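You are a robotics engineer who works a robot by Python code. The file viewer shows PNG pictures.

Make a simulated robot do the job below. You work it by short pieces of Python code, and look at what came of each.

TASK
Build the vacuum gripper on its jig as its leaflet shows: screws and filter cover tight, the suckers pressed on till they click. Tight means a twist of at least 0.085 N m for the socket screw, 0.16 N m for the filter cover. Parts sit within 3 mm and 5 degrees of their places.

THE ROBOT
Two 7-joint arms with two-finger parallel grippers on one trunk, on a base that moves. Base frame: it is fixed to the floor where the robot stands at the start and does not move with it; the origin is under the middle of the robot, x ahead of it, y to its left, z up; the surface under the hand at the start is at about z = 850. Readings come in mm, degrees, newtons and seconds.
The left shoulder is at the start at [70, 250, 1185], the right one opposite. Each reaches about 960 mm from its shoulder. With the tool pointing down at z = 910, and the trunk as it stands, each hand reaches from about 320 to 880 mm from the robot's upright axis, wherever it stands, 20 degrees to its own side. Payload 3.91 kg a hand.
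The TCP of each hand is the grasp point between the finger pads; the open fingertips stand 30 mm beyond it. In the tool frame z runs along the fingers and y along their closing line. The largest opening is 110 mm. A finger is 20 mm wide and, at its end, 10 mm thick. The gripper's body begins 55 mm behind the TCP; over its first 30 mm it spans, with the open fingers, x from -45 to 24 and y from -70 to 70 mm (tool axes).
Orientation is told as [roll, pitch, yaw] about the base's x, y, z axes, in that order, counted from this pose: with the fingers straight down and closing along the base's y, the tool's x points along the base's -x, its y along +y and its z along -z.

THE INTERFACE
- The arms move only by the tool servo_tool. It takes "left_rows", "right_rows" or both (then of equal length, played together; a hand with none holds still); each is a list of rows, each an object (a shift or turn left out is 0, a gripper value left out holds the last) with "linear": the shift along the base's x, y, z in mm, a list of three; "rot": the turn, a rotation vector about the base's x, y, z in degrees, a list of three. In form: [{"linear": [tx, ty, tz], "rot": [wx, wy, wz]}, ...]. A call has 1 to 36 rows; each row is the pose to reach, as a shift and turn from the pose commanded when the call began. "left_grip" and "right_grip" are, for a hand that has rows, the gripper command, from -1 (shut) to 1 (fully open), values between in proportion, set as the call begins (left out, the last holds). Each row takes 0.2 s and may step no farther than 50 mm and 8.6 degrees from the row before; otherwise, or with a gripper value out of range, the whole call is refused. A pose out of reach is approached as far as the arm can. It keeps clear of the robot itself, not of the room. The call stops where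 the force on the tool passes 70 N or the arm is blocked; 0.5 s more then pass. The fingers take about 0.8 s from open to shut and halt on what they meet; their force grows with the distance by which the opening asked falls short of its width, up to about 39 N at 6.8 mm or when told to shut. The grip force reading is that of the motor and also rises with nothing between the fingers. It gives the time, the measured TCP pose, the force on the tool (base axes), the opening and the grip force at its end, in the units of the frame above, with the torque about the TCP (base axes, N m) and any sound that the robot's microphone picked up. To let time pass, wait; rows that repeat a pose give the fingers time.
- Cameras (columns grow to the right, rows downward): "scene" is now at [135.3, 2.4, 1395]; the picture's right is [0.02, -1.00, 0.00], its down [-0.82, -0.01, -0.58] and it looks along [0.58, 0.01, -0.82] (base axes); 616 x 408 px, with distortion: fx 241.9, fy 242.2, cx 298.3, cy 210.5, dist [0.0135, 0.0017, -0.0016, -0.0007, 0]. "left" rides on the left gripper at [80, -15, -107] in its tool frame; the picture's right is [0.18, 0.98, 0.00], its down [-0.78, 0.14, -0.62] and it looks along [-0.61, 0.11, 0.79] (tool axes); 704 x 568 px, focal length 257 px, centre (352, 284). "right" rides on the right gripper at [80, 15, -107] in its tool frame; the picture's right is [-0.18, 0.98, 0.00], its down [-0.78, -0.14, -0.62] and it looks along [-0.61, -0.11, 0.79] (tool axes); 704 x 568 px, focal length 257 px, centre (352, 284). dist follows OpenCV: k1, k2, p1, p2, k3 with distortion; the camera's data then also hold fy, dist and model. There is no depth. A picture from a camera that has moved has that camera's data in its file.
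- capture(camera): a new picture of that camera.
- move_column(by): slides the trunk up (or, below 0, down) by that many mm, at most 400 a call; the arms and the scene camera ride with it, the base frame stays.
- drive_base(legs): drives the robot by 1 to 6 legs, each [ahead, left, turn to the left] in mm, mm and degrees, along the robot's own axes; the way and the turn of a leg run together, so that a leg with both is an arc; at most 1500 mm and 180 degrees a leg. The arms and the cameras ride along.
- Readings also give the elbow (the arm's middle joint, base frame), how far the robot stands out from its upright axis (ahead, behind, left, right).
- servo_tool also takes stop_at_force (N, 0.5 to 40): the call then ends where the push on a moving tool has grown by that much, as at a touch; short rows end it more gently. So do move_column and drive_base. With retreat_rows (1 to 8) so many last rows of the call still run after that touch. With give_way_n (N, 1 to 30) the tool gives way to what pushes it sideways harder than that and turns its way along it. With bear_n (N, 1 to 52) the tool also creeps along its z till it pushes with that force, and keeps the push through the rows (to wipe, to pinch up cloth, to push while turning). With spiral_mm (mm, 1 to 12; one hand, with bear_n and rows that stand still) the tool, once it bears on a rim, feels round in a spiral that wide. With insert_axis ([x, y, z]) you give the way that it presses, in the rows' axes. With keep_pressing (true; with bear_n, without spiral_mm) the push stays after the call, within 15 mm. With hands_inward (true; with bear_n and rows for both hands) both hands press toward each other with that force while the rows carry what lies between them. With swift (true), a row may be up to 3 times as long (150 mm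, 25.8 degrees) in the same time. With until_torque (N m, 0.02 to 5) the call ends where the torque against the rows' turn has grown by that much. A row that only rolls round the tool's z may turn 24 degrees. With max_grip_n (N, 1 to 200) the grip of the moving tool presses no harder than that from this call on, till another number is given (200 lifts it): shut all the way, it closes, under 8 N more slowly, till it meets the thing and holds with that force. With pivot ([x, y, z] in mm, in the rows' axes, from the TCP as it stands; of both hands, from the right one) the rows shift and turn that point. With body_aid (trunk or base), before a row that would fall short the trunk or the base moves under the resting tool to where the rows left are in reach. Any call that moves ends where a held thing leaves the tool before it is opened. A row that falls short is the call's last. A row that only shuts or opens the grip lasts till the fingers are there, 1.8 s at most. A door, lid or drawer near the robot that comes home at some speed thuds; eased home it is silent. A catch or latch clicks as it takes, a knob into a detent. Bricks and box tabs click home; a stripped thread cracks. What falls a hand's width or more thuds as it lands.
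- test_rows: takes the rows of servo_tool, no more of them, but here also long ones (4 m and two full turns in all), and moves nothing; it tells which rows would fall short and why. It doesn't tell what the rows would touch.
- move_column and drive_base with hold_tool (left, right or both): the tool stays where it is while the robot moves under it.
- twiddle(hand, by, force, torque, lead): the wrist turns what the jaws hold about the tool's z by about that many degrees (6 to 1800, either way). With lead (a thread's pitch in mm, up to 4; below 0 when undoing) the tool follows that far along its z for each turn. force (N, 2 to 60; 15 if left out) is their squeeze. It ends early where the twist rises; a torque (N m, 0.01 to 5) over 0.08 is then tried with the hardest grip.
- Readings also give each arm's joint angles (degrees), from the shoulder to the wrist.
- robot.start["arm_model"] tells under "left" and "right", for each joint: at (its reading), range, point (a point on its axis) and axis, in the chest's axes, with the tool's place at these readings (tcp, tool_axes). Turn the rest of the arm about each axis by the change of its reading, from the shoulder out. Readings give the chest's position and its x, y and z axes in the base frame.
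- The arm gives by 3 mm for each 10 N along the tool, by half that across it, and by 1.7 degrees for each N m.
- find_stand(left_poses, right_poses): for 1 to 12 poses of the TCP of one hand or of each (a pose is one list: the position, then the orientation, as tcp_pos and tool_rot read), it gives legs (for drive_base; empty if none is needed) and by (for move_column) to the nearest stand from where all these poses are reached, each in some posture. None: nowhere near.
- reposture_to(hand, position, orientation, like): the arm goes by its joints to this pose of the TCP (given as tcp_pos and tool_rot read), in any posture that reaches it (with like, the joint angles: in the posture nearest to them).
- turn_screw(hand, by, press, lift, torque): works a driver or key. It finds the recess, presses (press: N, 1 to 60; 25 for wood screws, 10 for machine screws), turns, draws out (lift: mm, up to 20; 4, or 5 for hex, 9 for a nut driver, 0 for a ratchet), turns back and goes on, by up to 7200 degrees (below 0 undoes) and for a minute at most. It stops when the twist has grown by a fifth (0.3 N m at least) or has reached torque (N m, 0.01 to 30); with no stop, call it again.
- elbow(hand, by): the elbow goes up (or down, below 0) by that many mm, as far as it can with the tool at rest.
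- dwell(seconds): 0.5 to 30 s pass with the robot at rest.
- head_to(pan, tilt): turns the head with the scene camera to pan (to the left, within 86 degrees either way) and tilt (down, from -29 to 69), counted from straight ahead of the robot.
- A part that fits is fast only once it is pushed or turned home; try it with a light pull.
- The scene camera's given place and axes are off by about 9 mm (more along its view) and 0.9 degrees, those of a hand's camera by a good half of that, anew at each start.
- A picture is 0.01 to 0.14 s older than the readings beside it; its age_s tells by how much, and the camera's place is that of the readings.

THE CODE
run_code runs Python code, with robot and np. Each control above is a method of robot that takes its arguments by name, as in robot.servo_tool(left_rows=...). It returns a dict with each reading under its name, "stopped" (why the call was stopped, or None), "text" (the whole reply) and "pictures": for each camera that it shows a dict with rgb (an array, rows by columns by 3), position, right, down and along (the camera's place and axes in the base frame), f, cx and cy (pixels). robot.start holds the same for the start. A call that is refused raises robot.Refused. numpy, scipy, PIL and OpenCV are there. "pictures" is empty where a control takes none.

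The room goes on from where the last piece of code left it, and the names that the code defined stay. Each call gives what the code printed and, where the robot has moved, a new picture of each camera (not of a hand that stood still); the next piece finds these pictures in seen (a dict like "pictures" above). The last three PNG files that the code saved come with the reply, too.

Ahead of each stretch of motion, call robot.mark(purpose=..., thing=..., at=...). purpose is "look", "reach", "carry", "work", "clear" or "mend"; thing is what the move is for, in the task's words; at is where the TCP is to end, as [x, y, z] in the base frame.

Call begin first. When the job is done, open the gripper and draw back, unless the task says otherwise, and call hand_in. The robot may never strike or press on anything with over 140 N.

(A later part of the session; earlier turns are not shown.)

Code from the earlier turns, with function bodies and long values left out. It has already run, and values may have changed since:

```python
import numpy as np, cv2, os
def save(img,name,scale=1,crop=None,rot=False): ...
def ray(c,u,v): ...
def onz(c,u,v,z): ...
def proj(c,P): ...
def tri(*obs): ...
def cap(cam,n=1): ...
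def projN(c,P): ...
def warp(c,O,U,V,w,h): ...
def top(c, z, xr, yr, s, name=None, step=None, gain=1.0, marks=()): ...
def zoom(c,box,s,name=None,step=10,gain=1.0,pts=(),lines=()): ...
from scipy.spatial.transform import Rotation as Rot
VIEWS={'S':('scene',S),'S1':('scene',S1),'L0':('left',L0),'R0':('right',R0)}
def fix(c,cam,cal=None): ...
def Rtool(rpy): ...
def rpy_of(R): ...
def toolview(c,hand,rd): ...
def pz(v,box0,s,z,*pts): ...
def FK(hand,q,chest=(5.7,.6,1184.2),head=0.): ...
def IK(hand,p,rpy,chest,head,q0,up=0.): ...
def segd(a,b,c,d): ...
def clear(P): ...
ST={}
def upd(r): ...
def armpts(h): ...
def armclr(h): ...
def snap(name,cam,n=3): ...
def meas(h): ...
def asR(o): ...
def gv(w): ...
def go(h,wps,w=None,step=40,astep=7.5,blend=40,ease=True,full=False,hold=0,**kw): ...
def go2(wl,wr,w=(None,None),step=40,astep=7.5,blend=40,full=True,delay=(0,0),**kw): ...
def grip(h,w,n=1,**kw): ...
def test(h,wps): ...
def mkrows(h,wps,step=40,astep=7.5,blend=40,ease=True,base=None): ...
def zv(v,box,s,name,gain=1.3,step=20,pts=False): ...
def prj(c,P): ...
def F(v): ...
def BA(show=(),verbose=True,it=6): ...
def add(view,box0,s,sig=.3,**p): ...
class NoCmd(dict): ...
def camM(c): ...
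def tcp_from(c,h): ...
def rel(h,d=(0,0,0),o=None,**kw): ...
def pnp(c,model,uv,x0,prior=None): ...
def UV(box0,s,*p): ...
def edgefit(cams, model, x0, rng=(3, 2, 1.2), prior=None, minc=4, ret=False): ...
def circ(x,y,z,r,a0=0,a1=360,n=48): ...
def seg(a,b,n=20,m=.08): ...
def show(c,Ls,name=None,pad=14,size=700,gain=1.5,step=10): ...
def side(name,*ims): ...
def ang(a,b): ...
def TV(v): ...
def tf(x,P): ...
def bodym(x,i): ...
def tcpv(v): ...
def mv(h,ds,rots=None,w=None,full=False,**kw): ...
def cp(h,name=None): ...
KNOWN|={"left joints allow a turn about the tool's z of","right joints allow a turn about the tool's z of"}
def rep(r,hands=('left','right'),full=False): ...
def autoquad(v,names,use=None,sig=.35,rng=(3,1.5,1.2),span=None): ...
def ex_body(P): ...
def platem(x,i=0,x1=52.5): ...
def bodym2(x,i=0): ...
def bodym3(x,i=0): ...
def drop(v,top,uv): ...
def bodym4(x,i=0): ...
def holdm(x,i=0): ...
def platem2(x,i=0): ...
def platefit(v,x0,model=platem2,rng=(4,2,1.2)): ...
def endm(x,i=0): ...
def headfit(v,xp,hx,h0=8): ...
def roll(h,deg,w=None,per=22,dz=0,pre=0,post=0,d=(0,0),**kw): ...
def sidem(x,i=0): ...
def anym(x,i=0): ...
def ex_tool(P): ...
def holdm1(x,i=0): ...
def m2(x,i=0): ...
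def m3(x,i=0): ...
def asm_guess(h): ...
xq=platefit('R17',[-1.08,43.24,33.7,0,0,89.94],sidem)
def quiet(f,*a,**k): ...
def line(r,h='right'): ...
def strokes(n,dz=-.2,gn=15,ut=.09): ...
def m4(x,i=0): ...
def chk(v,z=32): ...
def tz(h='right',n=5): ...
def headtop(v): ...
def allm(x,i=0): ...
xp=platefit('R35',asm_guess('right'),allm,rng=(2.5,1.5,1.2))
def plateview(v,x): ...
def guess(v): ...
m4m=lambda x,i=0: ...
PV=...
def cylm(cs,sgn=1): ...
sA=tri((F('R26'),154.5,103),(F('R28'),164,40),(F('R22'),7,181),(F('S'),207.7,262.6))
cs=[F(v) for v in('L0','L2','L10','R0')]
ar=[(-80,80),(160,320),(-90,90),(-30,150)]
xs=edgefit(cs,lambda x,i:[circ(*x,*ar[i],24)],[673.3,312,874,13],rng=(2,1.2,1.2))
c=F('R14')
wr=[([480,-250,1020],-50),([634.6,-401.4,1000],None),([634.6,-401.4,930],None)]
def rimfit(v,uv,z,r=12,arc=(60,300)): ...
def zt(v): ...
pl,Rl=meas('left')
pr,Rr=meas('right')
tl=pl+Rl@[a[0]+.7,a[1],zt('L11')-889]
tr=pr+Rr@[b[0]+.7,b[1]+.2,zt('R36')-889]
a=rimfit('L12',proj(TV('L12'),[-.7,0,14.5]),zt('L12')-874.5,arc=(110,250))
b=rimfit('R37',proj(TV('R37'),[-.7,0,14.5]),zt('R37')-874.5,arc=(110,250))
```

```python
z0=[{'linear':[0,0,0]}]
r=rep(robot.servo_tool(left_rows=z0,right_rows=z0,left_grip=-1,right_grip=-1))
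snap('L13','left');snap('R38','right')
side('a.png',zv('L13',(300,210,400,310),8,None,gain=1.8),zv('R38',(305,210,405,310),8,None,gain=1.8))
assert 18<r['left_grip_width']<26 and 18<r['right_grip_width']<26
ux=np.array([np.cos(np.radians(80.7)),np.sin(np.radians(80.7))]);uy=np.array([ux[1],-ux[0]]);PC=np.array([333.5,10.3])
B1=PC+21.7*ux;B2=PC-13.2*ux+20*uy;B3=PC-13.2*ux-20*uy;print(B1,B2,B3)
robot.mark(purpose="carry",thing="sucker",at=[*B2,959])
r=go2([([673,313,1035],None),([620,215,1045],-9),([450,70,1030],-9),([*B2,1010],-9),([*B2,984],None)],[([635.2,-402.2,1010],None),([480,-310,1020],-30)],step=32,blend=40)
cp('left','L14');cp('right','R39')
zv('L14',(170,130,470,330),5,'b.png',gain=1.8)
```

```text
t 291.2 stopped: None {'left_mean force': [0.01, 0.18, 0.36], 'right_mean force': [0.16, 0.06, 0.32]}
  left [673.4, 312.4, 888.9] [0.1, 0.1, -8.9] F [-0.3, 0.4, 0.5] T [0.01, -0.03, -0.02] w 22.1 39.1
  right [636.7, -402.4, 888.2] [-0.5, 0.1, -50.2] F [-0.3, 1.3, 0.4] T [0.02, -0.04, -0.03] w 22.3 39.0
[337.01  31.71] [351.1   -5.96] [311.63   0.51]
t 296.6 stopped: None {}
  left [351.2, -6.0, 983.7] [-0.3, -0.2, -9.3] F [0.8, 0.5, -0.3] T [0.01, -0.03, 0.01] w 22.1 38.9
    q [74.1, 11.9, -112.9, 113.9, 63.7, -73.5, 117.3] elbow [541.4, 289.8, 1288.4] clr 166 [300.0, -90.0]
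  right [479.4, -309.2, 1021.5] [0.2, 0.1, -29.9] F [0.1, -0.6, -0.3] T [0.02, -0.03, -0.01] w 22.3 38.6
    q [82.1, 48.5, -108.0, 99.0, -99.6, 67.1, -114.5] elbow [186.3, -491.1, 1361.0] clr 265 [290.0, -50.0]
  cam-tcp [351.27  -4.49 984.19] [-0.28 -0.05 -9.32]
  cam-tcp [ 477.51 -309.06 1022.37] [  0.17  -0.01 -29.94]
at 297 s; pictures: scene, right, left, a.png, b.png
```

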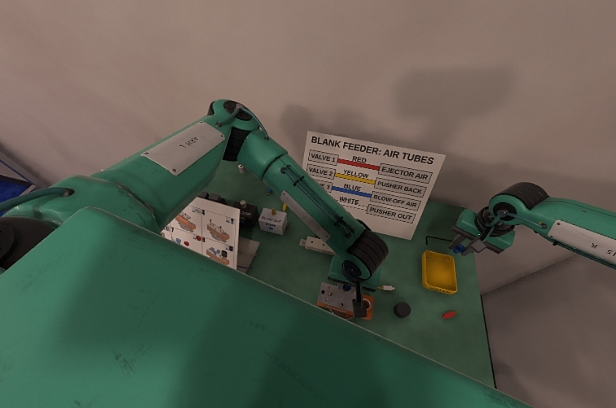

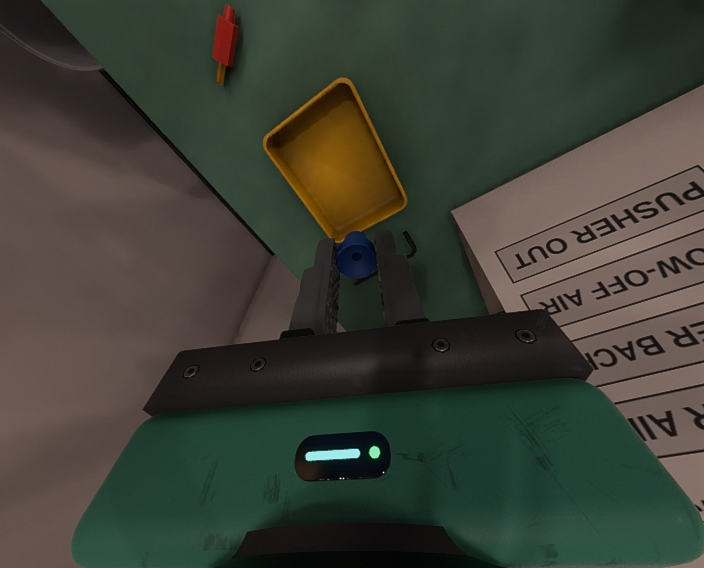

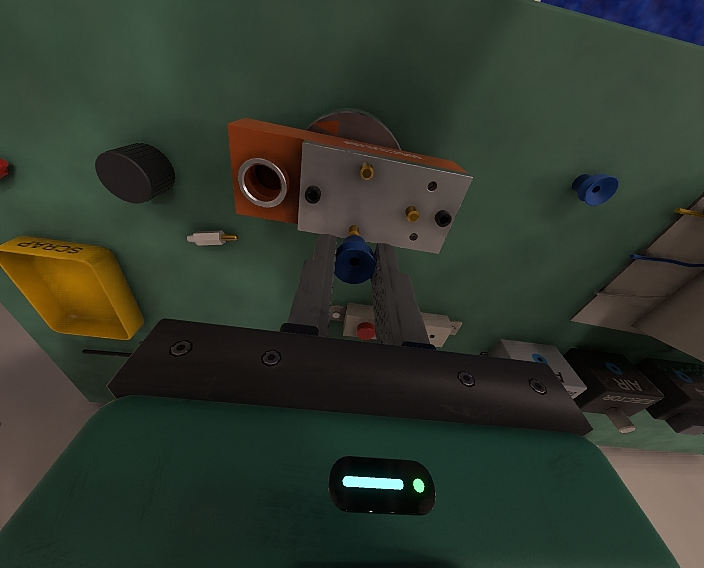

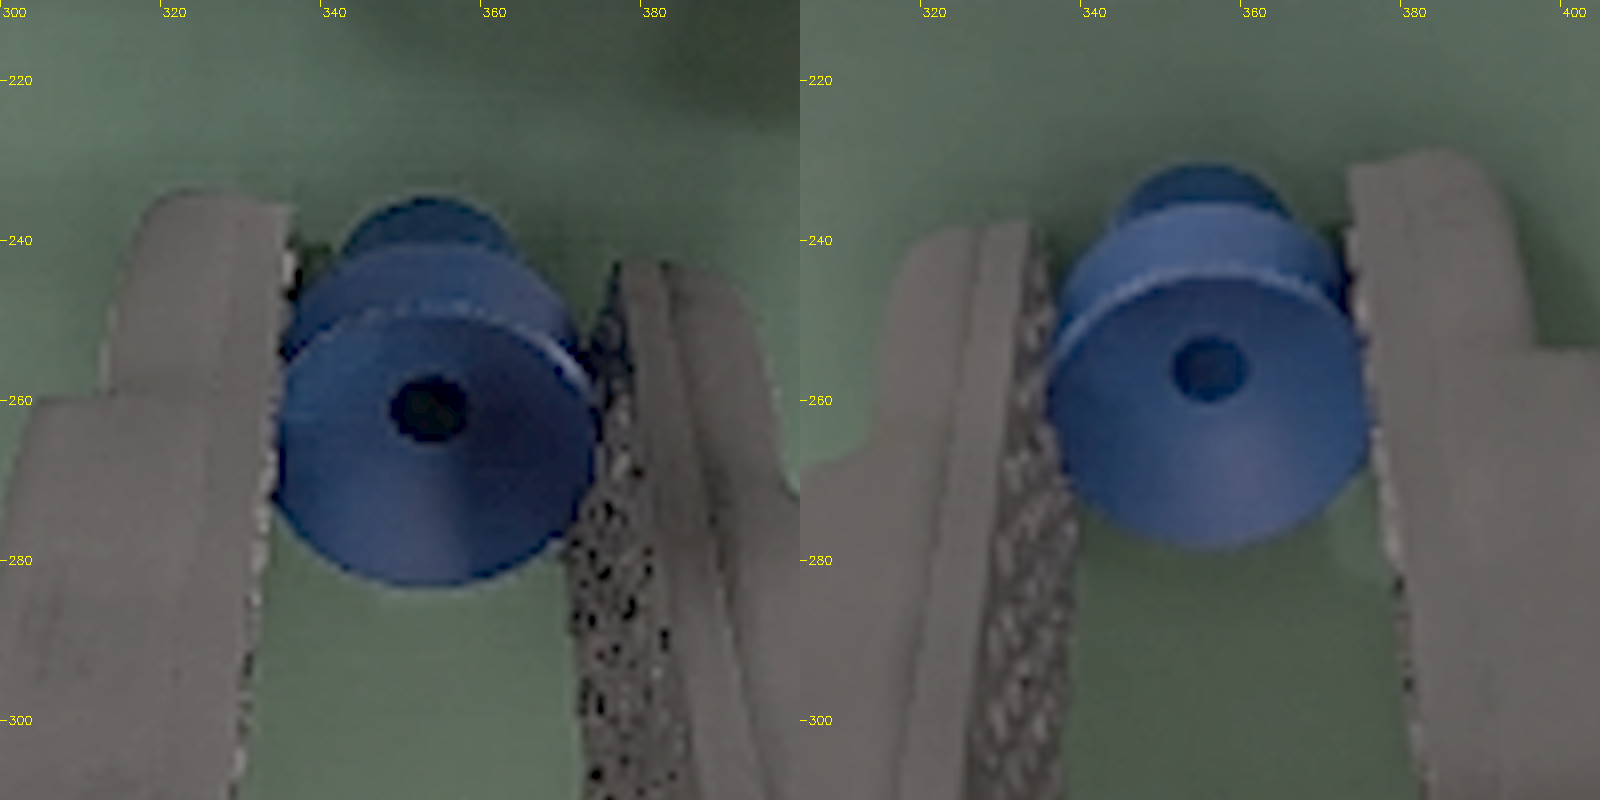

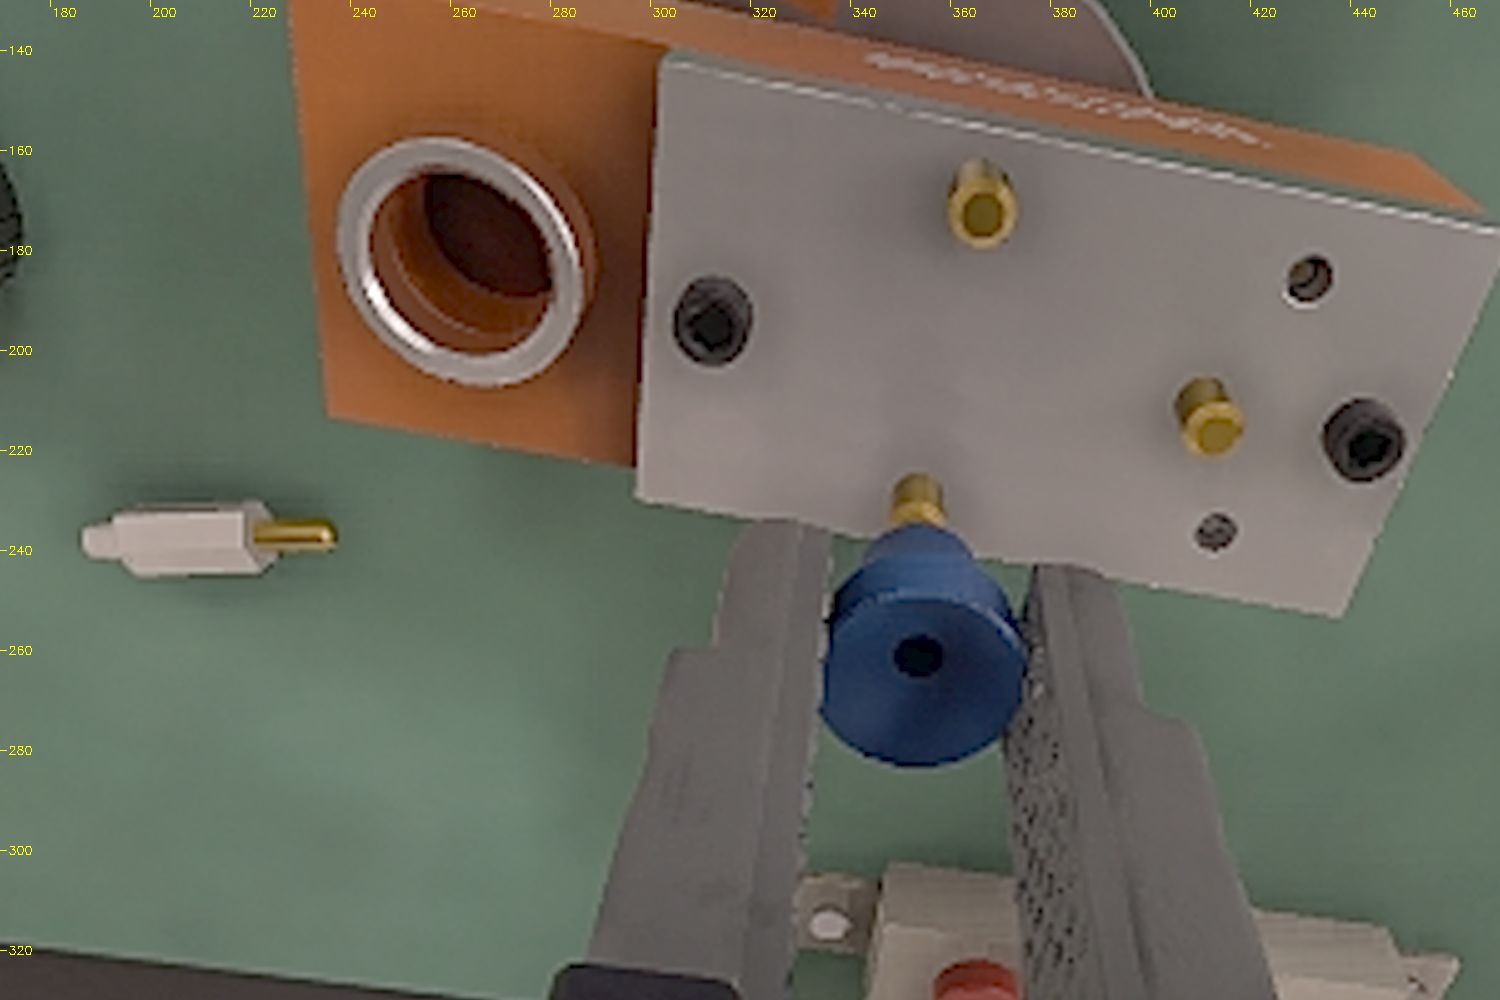

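```python
def sm(x,i=0): return [tf(x,L) for L in [seg([52.5,-28,0],[-52.5,-28,0],40),seg([52.5,28,0],[20,28,0],16),seg([-52.5,28,0],[-38,28,0],10),seg([52.5,-28,0],[52.5,28,0]),seg([-52.5,-28,0],[-52.5,28,0]),circ(29.5,18,0,2.8,n=20),circ(29.5,-18,0,2.8,n=20)]]
xp=platefit('L14',guess('L14'),sm,rng=(2.5,1.5,1.2));PV['L14']=plateview('L14',xp)
PV['R13']=plateview('R13',platefit('R13',[43,.4,62.8,0,0,.15],platem2,rng=(1.5,1.2)));PV['R17']=plateview('R17',xq)
ob={'b1':[('R13',(199,7),4,(549,446)),('R35',(214,36),5,(582,521)),('L14',(170,130),5,(1214,435)),('R17',(213,42),3,(766,579))],
    'b2':[('R13',(199,7),4,(732,690)),('R35',(214,36),5,(600,838)),('R17',(213,42),3,(586,691))],
    'b3':[('R13',(199,7),4,(467,738)),('R35',(214,36),5,(333,692)),('L14',(170,130),5,(982,214)),('R17',(213,42),3,(576,511))]}
BP={}
for k in ob: t=tri(*[(PV[v],*UV(b,s,p)[0]) for v,b,s,p in ob[k]]);BP[k]=t[0];print(k,t)
def stemfit(v,z=38.5):
    c=TV(v);x,e,n=edgefit([c],lambda x,i:[circ(x[0],x[1],z,x[2],-55,55,20),circ(x[0],x[1],z-24,11.7,125,235,24)],[-.4,-.2,7.2],rng=(2,1.2),prior=[3,3,1]);print(v,'sucker',x,e,n);return x
stemfit('L12');stemfit('L13');s=stemfit('L14')
t=tf(xp,BP['b2']);p,R=meas('left');print(t,'shift',R@(t-[s[0],s[1],38.5]))
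```

```text
plate in tool [19.34 13.58 63.19 -3.33 -0.13 90.53] 0.2 144 H1 [ 19.74 -29.91  63.09] H2 [18.93 57.08 63.29]
plate in tool [42.97  0.45 62.81  0.01  0.02  0.15] 0.17 194 H1 [-0.53  0.33 62.83] H2 [86.47  0.56 62.79]
b1 (array([21.33,  0.43, -9.15]), [0.46, 0.41, 1.54, 0.8])
b2 (array([-13.76,  20.53,  -8.75]), [0.1, 0.3, 0.38])
b3 (array([-13.55, -19.94, -10.09]), [0.56, 0.15, 1.34, 0.71])
L12 sucker [-0.52 -0.03  7.23] 0.07 47
L13 sucker [-0.59 -0.31  7.17] 0.09 47
L14 sucker [-0.57 -0.31  7.22] 0.09 47
[-0.52 -0.33 53.23] shift [ -0.01  -0.1  -14.73]
at 297 s; pictures: none, as the robot has not moved
```

```python
def platefit2(v,model,x0=None):
    # several starts; keep the one with the least residual and tilt
    g=guess(v) if x0 is None else np.array(x0,float);best=None
    for d in [(0,0,0),(1.2,0,0),(-1.2,0,0),(0,1.2,0),(0,-1.2,0),(1,1,1),(-1,-1,1),(-2,0,0)]:
        x,e,n=edgefit([TV(v)],model,g+np.r_[d,0,0,0],rng=(1.8,1.2,1.2),prior=[3,3,1,.08,.08,1])
        sc=e-n/400+.1*np.linalg.norm((x-g)[3:5])
        if best is None or sc<best[0]:best=(sc,x,e,n)
    print(v,'plate',best[1],best[2:],'guess',g);return best[1]
print(pnp(TV('L14'),[[-52.5,-28,0],[-52.5,28,0],[52.5,28,0],[29.5,-18,0],[29.5,18,0]],UV((170,130),5,(660,59),(636,497),(1342,617),(1309,279),(1215,532)),guess('L14'),np.array([3,3,2,.2,.2,1])))
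xp=platefit2('L14',sm);PV['L14']=plateview('L14',xp)
for k in ob: t=tri(*[(PV[v],*UV(b,s_,p)[0]) for v,b,s_,p in ob[k]]);BP[k]=t[0];print(k,t)
t=tf(xp,BP['b2']);p,R=meas('left');print(t,'shift',R@(t-[s[0],s[1],38.5]))
side('a.png',show(TV('L14'),sm(xp)+[tf(xp,circ(*BP[k],2.4)) for k in BP]+[tf(xp,circ(*BP[k][:2],0,3.4)) for k in BP],size=1000,gain=1.7,step=20,pad=5))
```

```text
(array([18.07, 13.67, 63.9 ,  0.12,  0.36, 90.21]), np.float64(0.15702243826532328))
L14 plate [18.12 13.64 63.74  0.08  0.24 90.33] (0.14, 152) guess [20.33 12.27 62.82  0.05  0.28 89.98]
b1 (array([21.39,  0.09, -8.91]), [0.13, 0.06, 0.57, 0.44])
b2 (array([-13.76,  20.53,  -8.75]), [0.1, 0.3, 0.38])
b3 (array([-13.61, -20.4 ,  -9.61]), [0.19, 0.28, 0.08, 0.09])
[-2.34 -0.27 55.08] shift [  1.8   -0.33 -16.57]
box0 (284, 98) s 5
at 297 s; pictures: a.png
```

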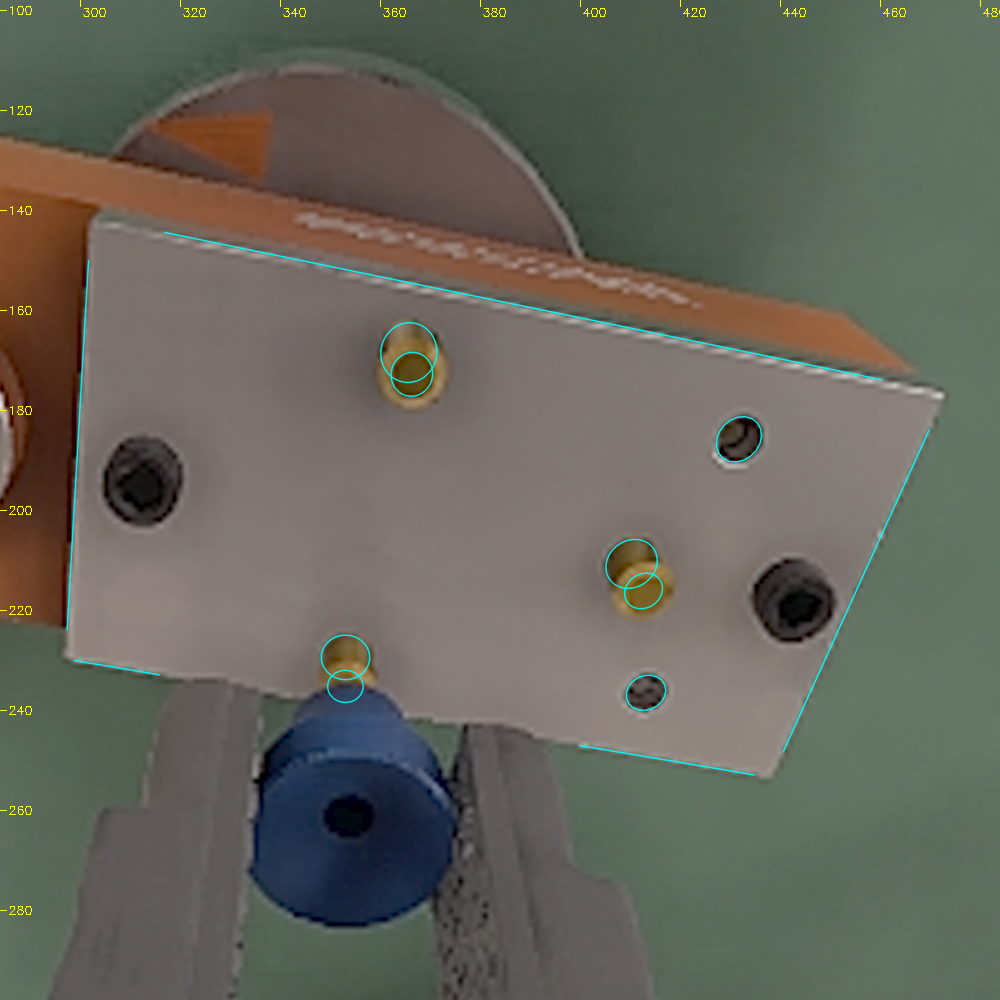

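```python
BP={'b1':np.array([21.4,0,-9.]),'b2':np.array([-13.65,20.35,-9]),'b3':np.array([-13.65,-20.35,-9])}
r=mv('left',[(.8,-.15,-3),(1.8,-.3,-8),(1.8,-.3,-12),(1.8,-.3,-14)]);snap('L15','left')
xp=platefit2('L15',sm,xp+[1.8,0,-14,0,0,0]);s=stemfit('L15')
t=tf(xp,BP['b2']);p,R=meas('left');sh=R@(t-[s[0],s[1],38.5]);print(t,'shift',sh)
```

```text
t 297.7 stopped: None {}
  left [353.5, -6.8, 970.3] [-0.3, -0.2, -9.3] F [1.0, -0.9, 0.1] T [-0.01, -0.01, -0.03] w 22.1 39.2
L15 plate [20.41 13.64 49.43  0.12  0.23 90.31] (0.15, 152) guess [19.92 13.64 49.74  0.08  0.24 90.33]
L15 sucker [-0.57 -0.3   7.23] 0.07 47
[ 0.12 -0.16 40.53] shift [-0.65  0.24 -2.03]
at 298 s; pictures: scene, left
```

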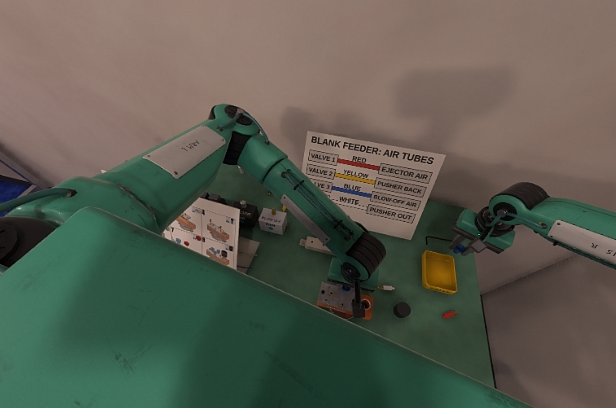

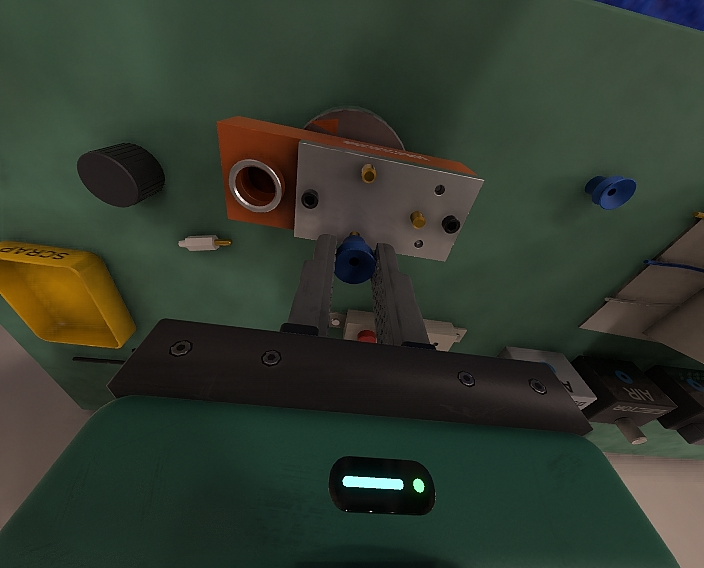

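```python
robot.mark(purpose="work",thing="sucker",at=[352.8,-6.5,959])
r=mv('left',[(-.6,.2,-z) for z in np.arange(1,19.1,1.5)],stop_at_force=18);snap('L16','left')
print([l for l in r['text'].split('\n') if l.split(':')[0] not in KNOWN])
xp=platefit2('L16',sm,xp+[-.6,0,r['left_tcp_pos'][2]-970.3,0,0,0]);s=stemfit('L16');print(tf(xp,BP['b2']*[1,1,0]))
side('a.png',zv('L15',(300,210,400,310),8,None,gain=1.8),zv('L16',(300,210,400,310),8,None,gain=1.8))
```

```text
t 300.9 stopped: stopped in row 13 (left hand): the force on the tool changed by as much as was asked; the commanded pose now lies on the row's line, as far along as the tool got {'heard': 'snap'}
  left [354.0, -5.5, 959.5] [-0.2, -0.2, -9.3] F [-0.8, -1.1, 2.6] T [0.09, -0.03, 0.01] w 22.1 39.0
['heard: snap', "stopped in row 13 (left hand): the force on the tool changed by as much as was asked; the commanded pose now lies on the row's line, as far along as the tool got"]
L16 plate [19.41 13.45 39.21  0.13  0.22 90.14] (0.16, 152) guess [19.81 13.64 38.63  0.12  0.23 90.31]
L16 sucker [-0.58 -0.24  7.21] 0.11 47
[-0.91 -0.25 39.31]
at 301 s; pictures: scene, left, a.png
```

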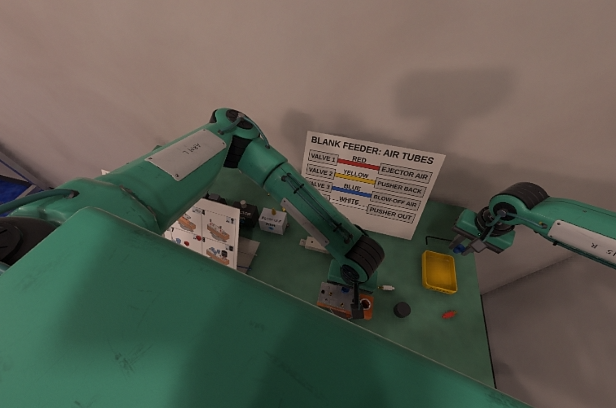

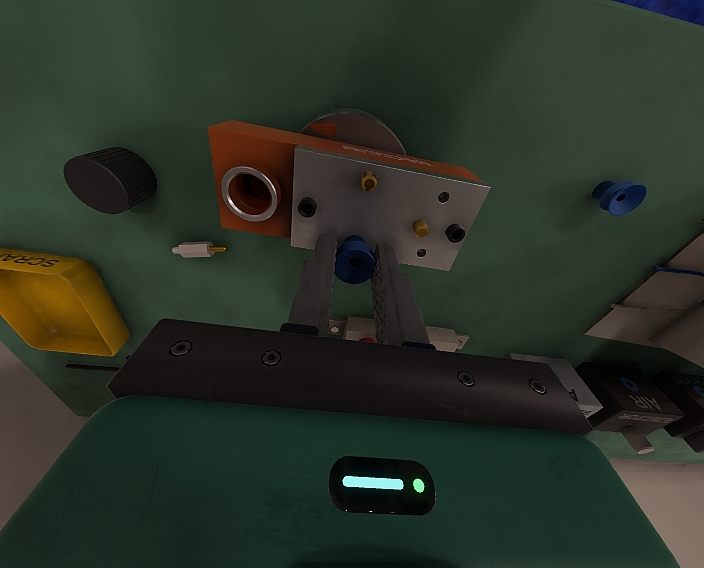

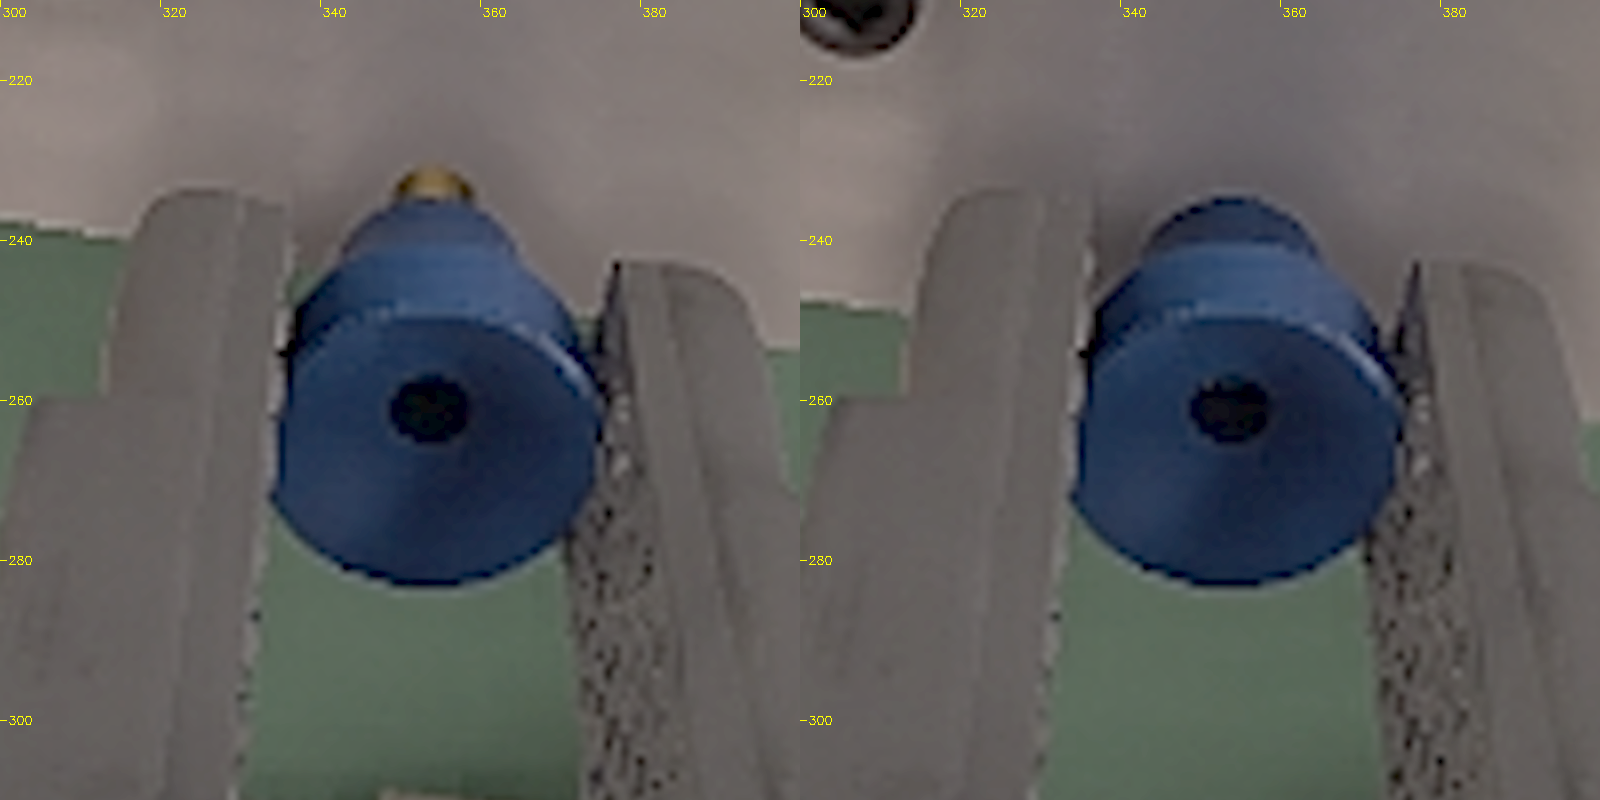

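```python
r=mv('left',[(0,0,1.2),(0,0,2.3),(0,0,2.3),(0,0,2.3)])
held=r['left_mean force'][2]<-1.5
if held:
    robot.mark(purpose="clear",thing="sucker",at=[353,-6,1010])
    r=grip('left',38)
    robot.mark(purpose="carry",thing="second sucker",at=[*B3,959])
    r=go2([([353.5,-6,1030],None),([480,90,1045],-30),([640,230,1055],-60),([790,385,1045],-70)],[([B3[0]+.6,B3[1],1020],-9),([B3[0]+.6,B3[1],974],None)],step=32,blend=30,delay=(0,6))
    cp('left','L17');cp('right','R40')
```

```text
t 301.7 stopped: None {'left_mean force': [0.44, 0.7, -5.38]}
  left [353.7, -5.5, 959.7] [-0.2, -0.3, -9.3] F [-0.3, 1.8, -6.2] T [0.03, -0.09, -0.01] w 22.1 39.2
t 303.1 stopped: None {'left_mean force': [0.95, -0.04, -0.53]}
  left [351.0, -7.0, 960.5] [-0.1, -0.1, -9.4] F [-0.3, 1.6, 0.4] T [0.04, 0.0, 0.0] w 38.2 0.0
t 308.7 stopped: None {}
  left [790.5, 386.7, 1047.2] [-0.2, 0.1, -69.7] F [-0.4, 0.5, 0.4] T [0.01, 0.02, -0.01] w 38.2 0.0
    q [87.2, 53.6, -111.8, 71.8, 96.2, -66.7, -34.7] elbow [496.0, 565.2, 1382.1] clr 236 [130.0, -210.0]
  right [312.2, 1.0, 973.2] [-0.2, -0.1, -8.9] F [0.3, 1.1, 0.8] T [-0.02, 0.02, -0.03] w 22.3 39.8
    q [70.3, 20.1, -114.9, 123.0, -124.1, 75.8, -77.4] elbow [312.8, -353.1, 1265.3] clr 326 [290.0, -120.0]
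  cam-tcp [ 792.01  387.74 1045.58] [ -0.08   0.14 -69.61]
  cam-tcp [311.61  -0.07 973.66] [-0.16 -0.15 -8.77]
at 309 s; pictures: scene, right, left
```

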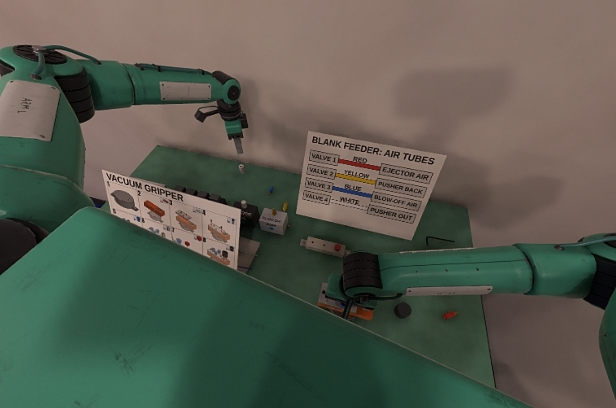

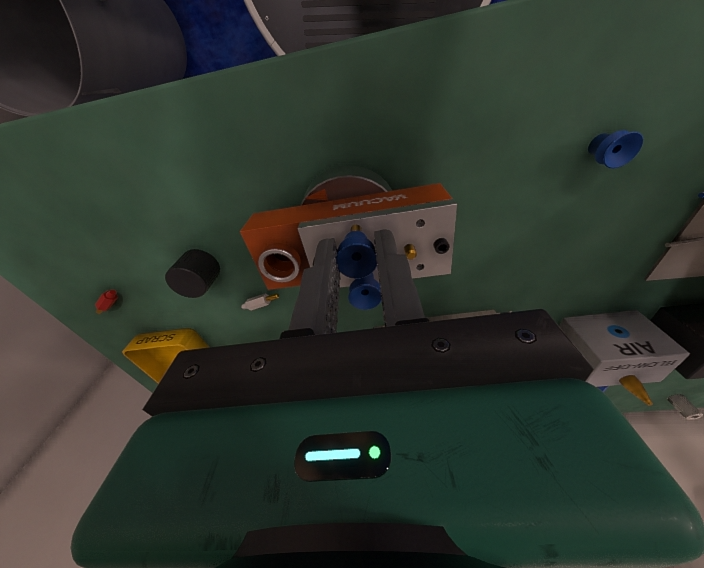

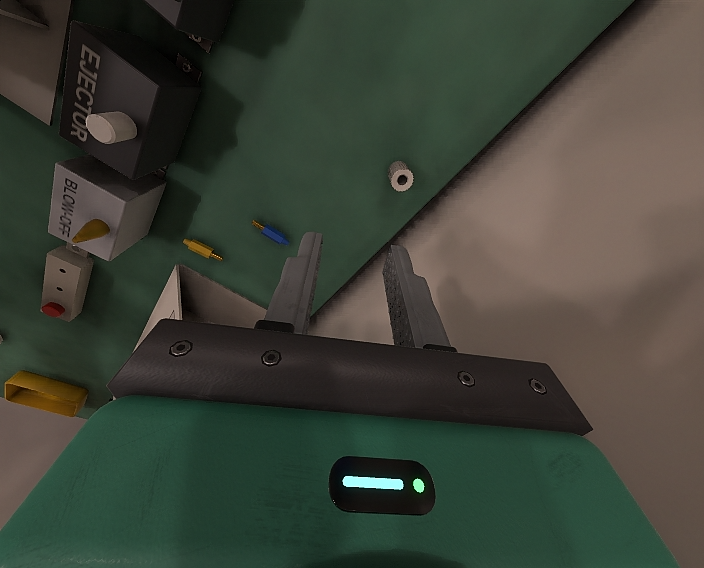

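```python
def sm2(x,i=0): return [tf(x,L) for L in [seg([52.5,-28,0],[-52.5,-28,0],40),seg([52.5,28,0],[26,28,0],16),seg([52.5,-28,0],[52.5,28,0]),seg([-52.5,-28,0],[-52.5,10,0]),circ(29.5,18,0,2.8,n=20),circ(29.5,-18,0,2.8,n=20),seg([52.5,-28,40],[-97.5,-28,40],30),seg([-97.5,-28,8],[-97.5,28,8])]]
xp=platefit2('R40',sm2);s=stemfit('R40')
t=tf(xp,BP['b3']);p,R=meas('right');sh=R@(t-[s[0],s[1],38.5]);print(t,'shift',sh)
side('a.png',show(TV('R40'),sm2(xp)+[tf(xp,circ(*BP[k][:2],0,3.4)) for k in('b1','b3')]+[circ(s[0],s[1],38.5,7.2)],size=1200,gain=1.7,step=20,pad=5))
```

```text
R40 plate [-20.3   12.87  52.9    0.35   0.64  90.66] (0.1, 189) guess [-19.57  13.98  52.37   0.15   0.16  90.53]
R40 sucker [-0.29 -0.51  6.99] 0.14 47
[ 0.15 -0.65 43.93] shift [-0.45 -0.09 -5.43]
box0 (229, 116) s 5
at 309 s; pictures: a.png
```

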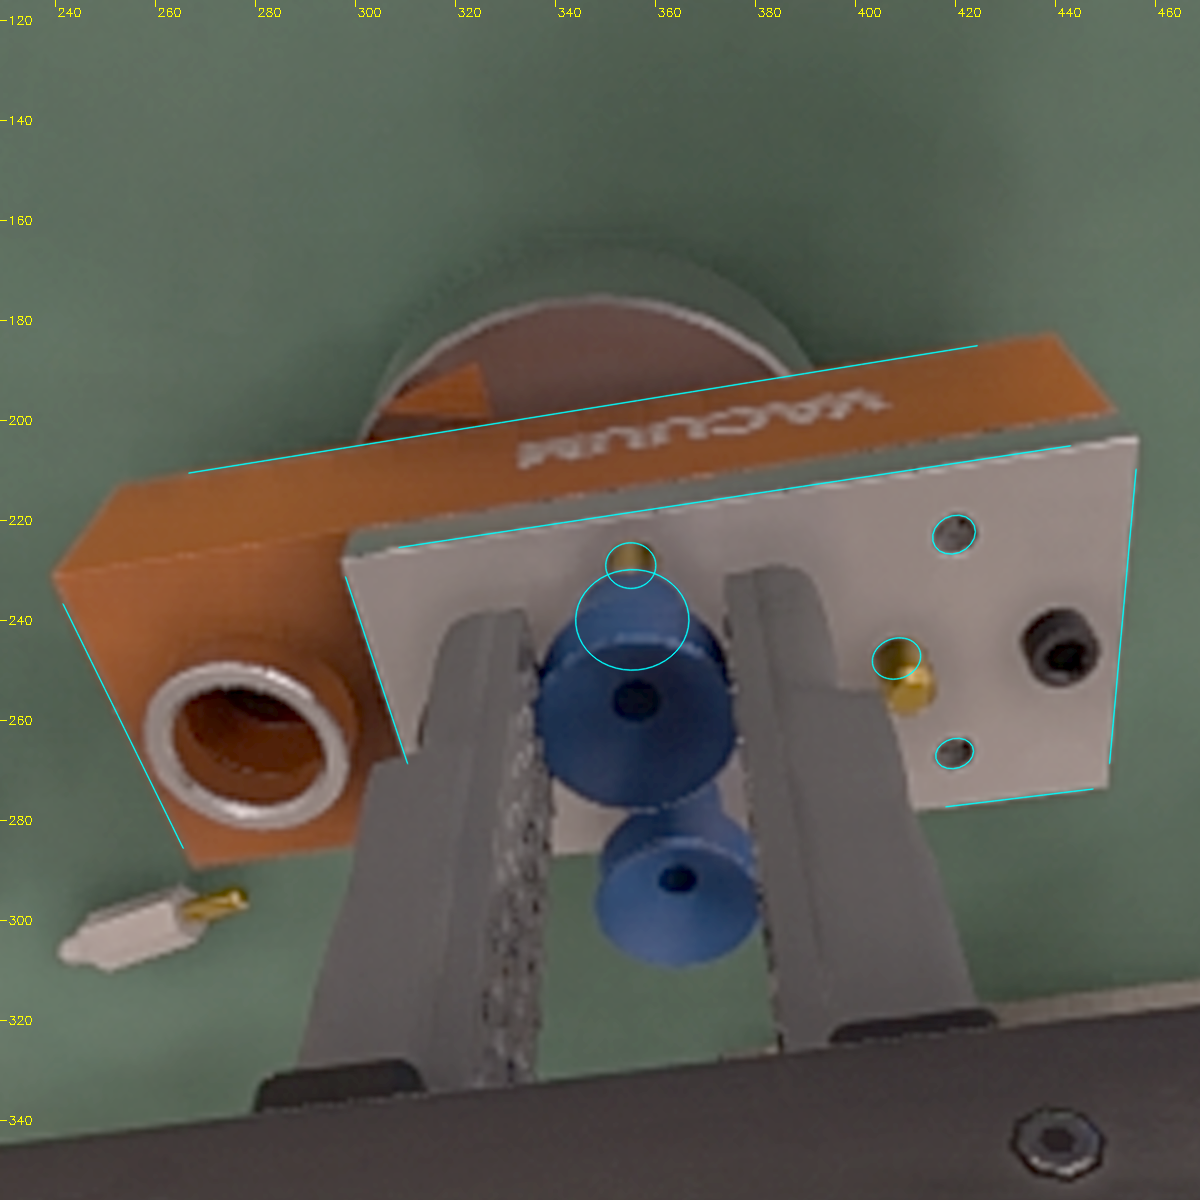

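```python
robot.mark(purpose="work",thing="second sucker",at=[311.7,.8,959])
r=mv('right',[(-.4,-.1,-z) for z in [2,4]+list(np.arange(5.5,23.6,1.5))],stop_at_force=18);snap('R41','right')
xp=platefit2('R41',sm2,xp+[-.4,0,r['right_tcp_pos'][2]-973.3,0,0,0]);s=stemfit('R41');print(tf(xp,BP['b3']*[1,1,0]))
if r.get('heard'):
    u=1.0+.3*max(0,r['right_ft_force'][2]);r=mv('right',[(0,0,u/2),(0,0,u),(0,0,u),(0,0,u)])
print(tri((F('L14'),595.5,188.3),(F('L16'),622.5,197),(F('R40'),617,148.5),(F('R26'),154.5,103),(F('R28'),164,40)))
```

```text
t 312.0 stopped: stopped in row 14 (right hand): the force on the tool changed by as much as was asked; the commanded pose now lies on the row's line, as far along as the tool got {'heard': 'snap'}
  right [311.5, 1.2, 958.9] [-0.1, 0.0, -9.0] F [-1.0, -2.1, 1.1] T [0.01, -0.03, -0.07] w 22.3 39.3
R41 plate [-21.28  12.71  38.92   0.35   0.62  90.56] (0.13, 184) guess [-20.7   12.87  38.5    0.35   0.64  90.66]
R41 sucker [-0.64 -0.24  7.27] 0.1 44
[-0.79 -0.74 38.94]
t 312.9 stopped: None {'right_mean force': [-0.75, -1.15, -4.2]}
  right [311.6, 1.3, 958.9] [-0.2, 0.0, -9.0] F [-1.2, -1.8, -4.4] T [0.06, -0.01, -0.05] w 22.3 38.9
(array([336.77, 194.19, 871.12]), [1.2, 1.0, 1.45, 1.61, 0.09])
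at 313 s; pictures: scene, right
```

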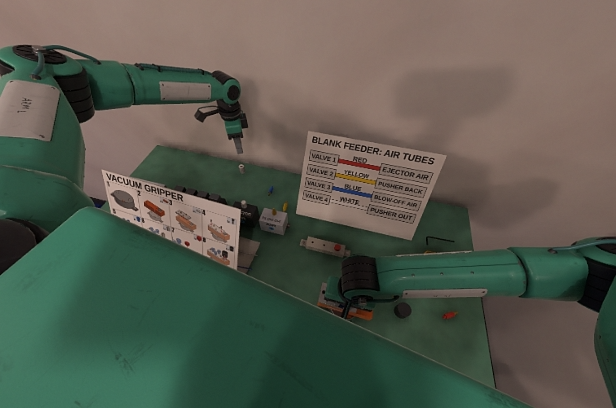

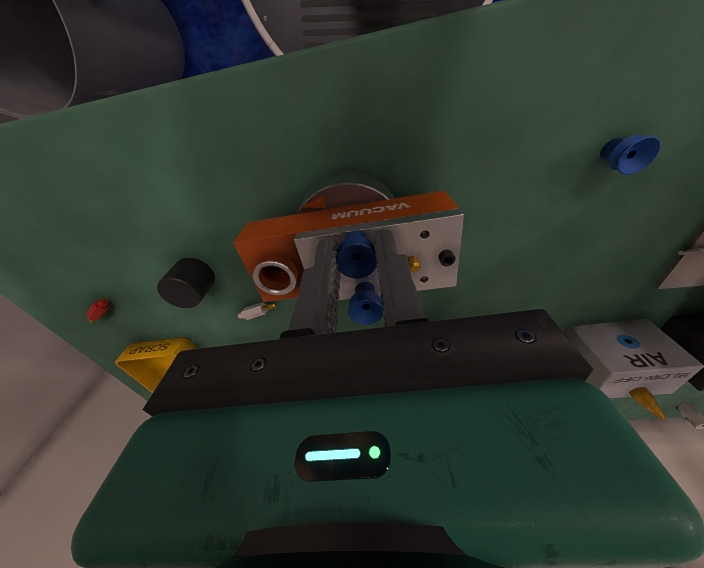

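```python
robot.mark(purpose="clear",thing="second sucker",at=[311.6,1,1000])
r=grip('right',40)
robot.mark(purpose="reach",thing="third sucker",at=[336.7,194.5,889])
r=go('right',[([311.6,1,1010],None),([336.7,194.5,1000],-15),([336.7,194.5,922],None)],step=30,blend=28,full=True);cp('right','R42')
b=rimfit('R42',proj(TV('R42'),[-.7,0,zt('R42')-874.5]),zt('R42')-874.5)
side('a.png',show(TV('R42'),[circ(b[0],b[1],zt('R42')-874.5,b[2])],size=500,gain=1.7))
```

```text
t 314.6 stopped: None {'right_mean force': [-0.36, -0.53, -0.41]}
  right [311.5, 1.5, 958.9] [-0.2, 0.0, -9.0] F [-0.5, 0.1, 0.6] T [-0.03, -0.01, 0.02] w 40.0 0.1
t 317.3 stopped: None {}
  right [335.8, 194.0, 923.1] [0.0, -0.1, -14.8] F [-0.6, 0.1, -0.4] T [-0.02, 0.04, 0.02] w 40.0 0.0
    q [61.3, -8.2, -113.2, 97.0, -121.6, 77.2, -68.0] elbow [359.3, -164.0, 1208.0] clr 151 [270.0, -110.0]
  cam-tcp [335.9  194.49 924.05] [ -0.15  -0.08 -14.92]
R42 rim [-0.96  0.75 11.52] 0.14 40
box0 (323, 197) s 7
at 317 s; pictures: scene, right, a.png
```

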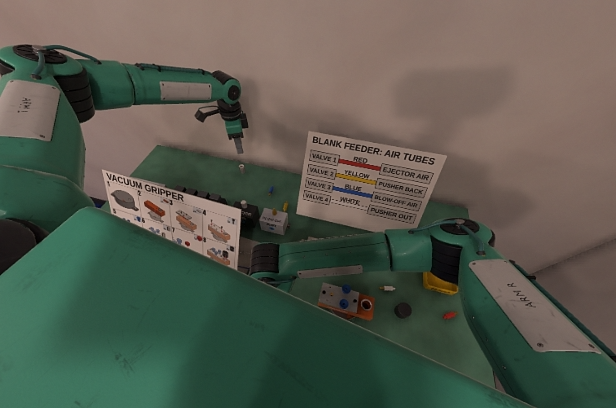

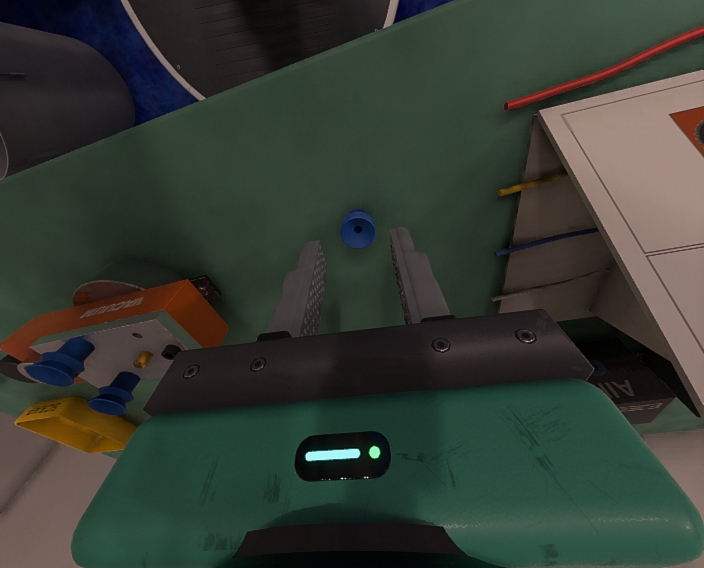

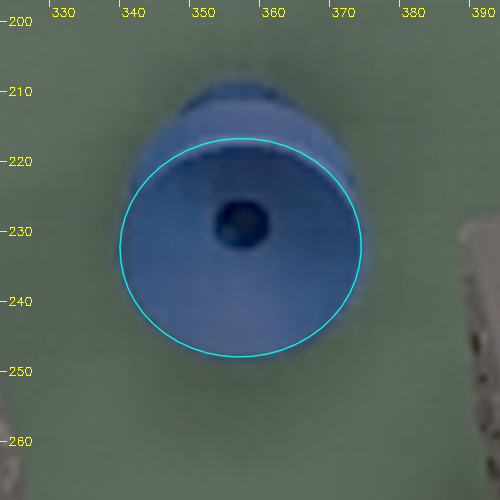

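```python
pr,Rr=meas('right');tr=pr+Rr@[b[0]+.6,b[1]+.4,zt('R42')-889]
r=go('right',[(tr,-15)],step=14);snap('R43','right');s=stemfit('R43')
assert abs(s[0])<2.5 and abs(s[1])<2 and 6.5<s[2]<8
r=grip('right',0);assert 20<r['right_grip_width']<25
robot.mark(purpose="carry",thing="third sucker",at=[*B1,959])
r=go('right',[([336.5,194,1005],None),([B1[0],B1[1]+30,1005],-80),([B1[0],B1[1],995],-99),([B1[0],B1[1],975],None)],step=30,blend=25,full=True);cp('right','R44')
def m5(x,i=0): return [tf(x,L) for L in [seg([52.5,-28,0],[20,-28,0],16),seg([52.5,28,0],[20,28,0],16),seg([52.5,-28,0],[52.5,28,0],30),seg([52.5,-28,40],[52.5,28,40],30),seg([52.5,-28,8],[52.5,28,8],30),circ(29.5,18,0,2.8,n=20),circ(29.5,-18,0,2.8,n=20)]]
xp=platefit2('R44',m5);s=stemfit('R44')
t=tf(xp,BP['b1']);p,R=meas('right');sh=R@(t-[s[0],s[1],38.5]);print(t,'shift',sh)
side('a.png',show(TV('R44'),m5(xp)+[tf(xp,circ(*BP[k][:2],0,3.4)) for k in('b1',)]+[circ(s[0],s[1],38.5,7.2),circ(s[0],s[1],14.5,11.7)],size=1000,gain=1.7,step=20,pad=5))
```

```text
t 318.9 stopped: None {}
  right [337.8, 195.8, 887.9] [0.0, -0.1, -14.8] F [0.1, 0.4, -0.1] T [0.0, 0.02, 0.0] w 40.0 0.1
R43 sucker [-0.97  0.09  7.21] 0.11 47
t 319.7 stopped: None {'right_mean force': [0.26, 0.2, -0.16]}
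  right [337.1, 195.4, 888.2] [-0.1, 0.0, -15.5] F [0.1, -0.9, 0.2] T [-0.02, -0.01, 0.05] w 21.8 39.2
t 323.6 stopped: None {}
  right [337.3, 33.0, 975.7] [0.3, 0.0, -98.6] F [-0.3, 0.1, 0.4] T [0.0, 0.01, 0.0] w 21.8 38.8
    q [55.4, 19.1, -97.9, 118.0, -128.3, 89.4, 2.5] elbow [277.1, -333.7, 1183.5] clr 288 [200.0, -210.0]
  cam-tcp [336.15  32.92 975.53] [  0.25  -0.07 -98.75]
R44 plate [-22.71  -0.97  55.08   0.26  -0.08   1.01] (0.1, 167) guess [-22.45   0.24  54.25   0.25   0.06   0.55]
R44 sucker [-0.03 -0.21  7.29] 0.08 45
[-1.3  -0.55 46.11] shift [-0.49 -1.21 -7.61]
box0 (279, 149) s 7
at 324 s; pictures: scene, right, a.png
```

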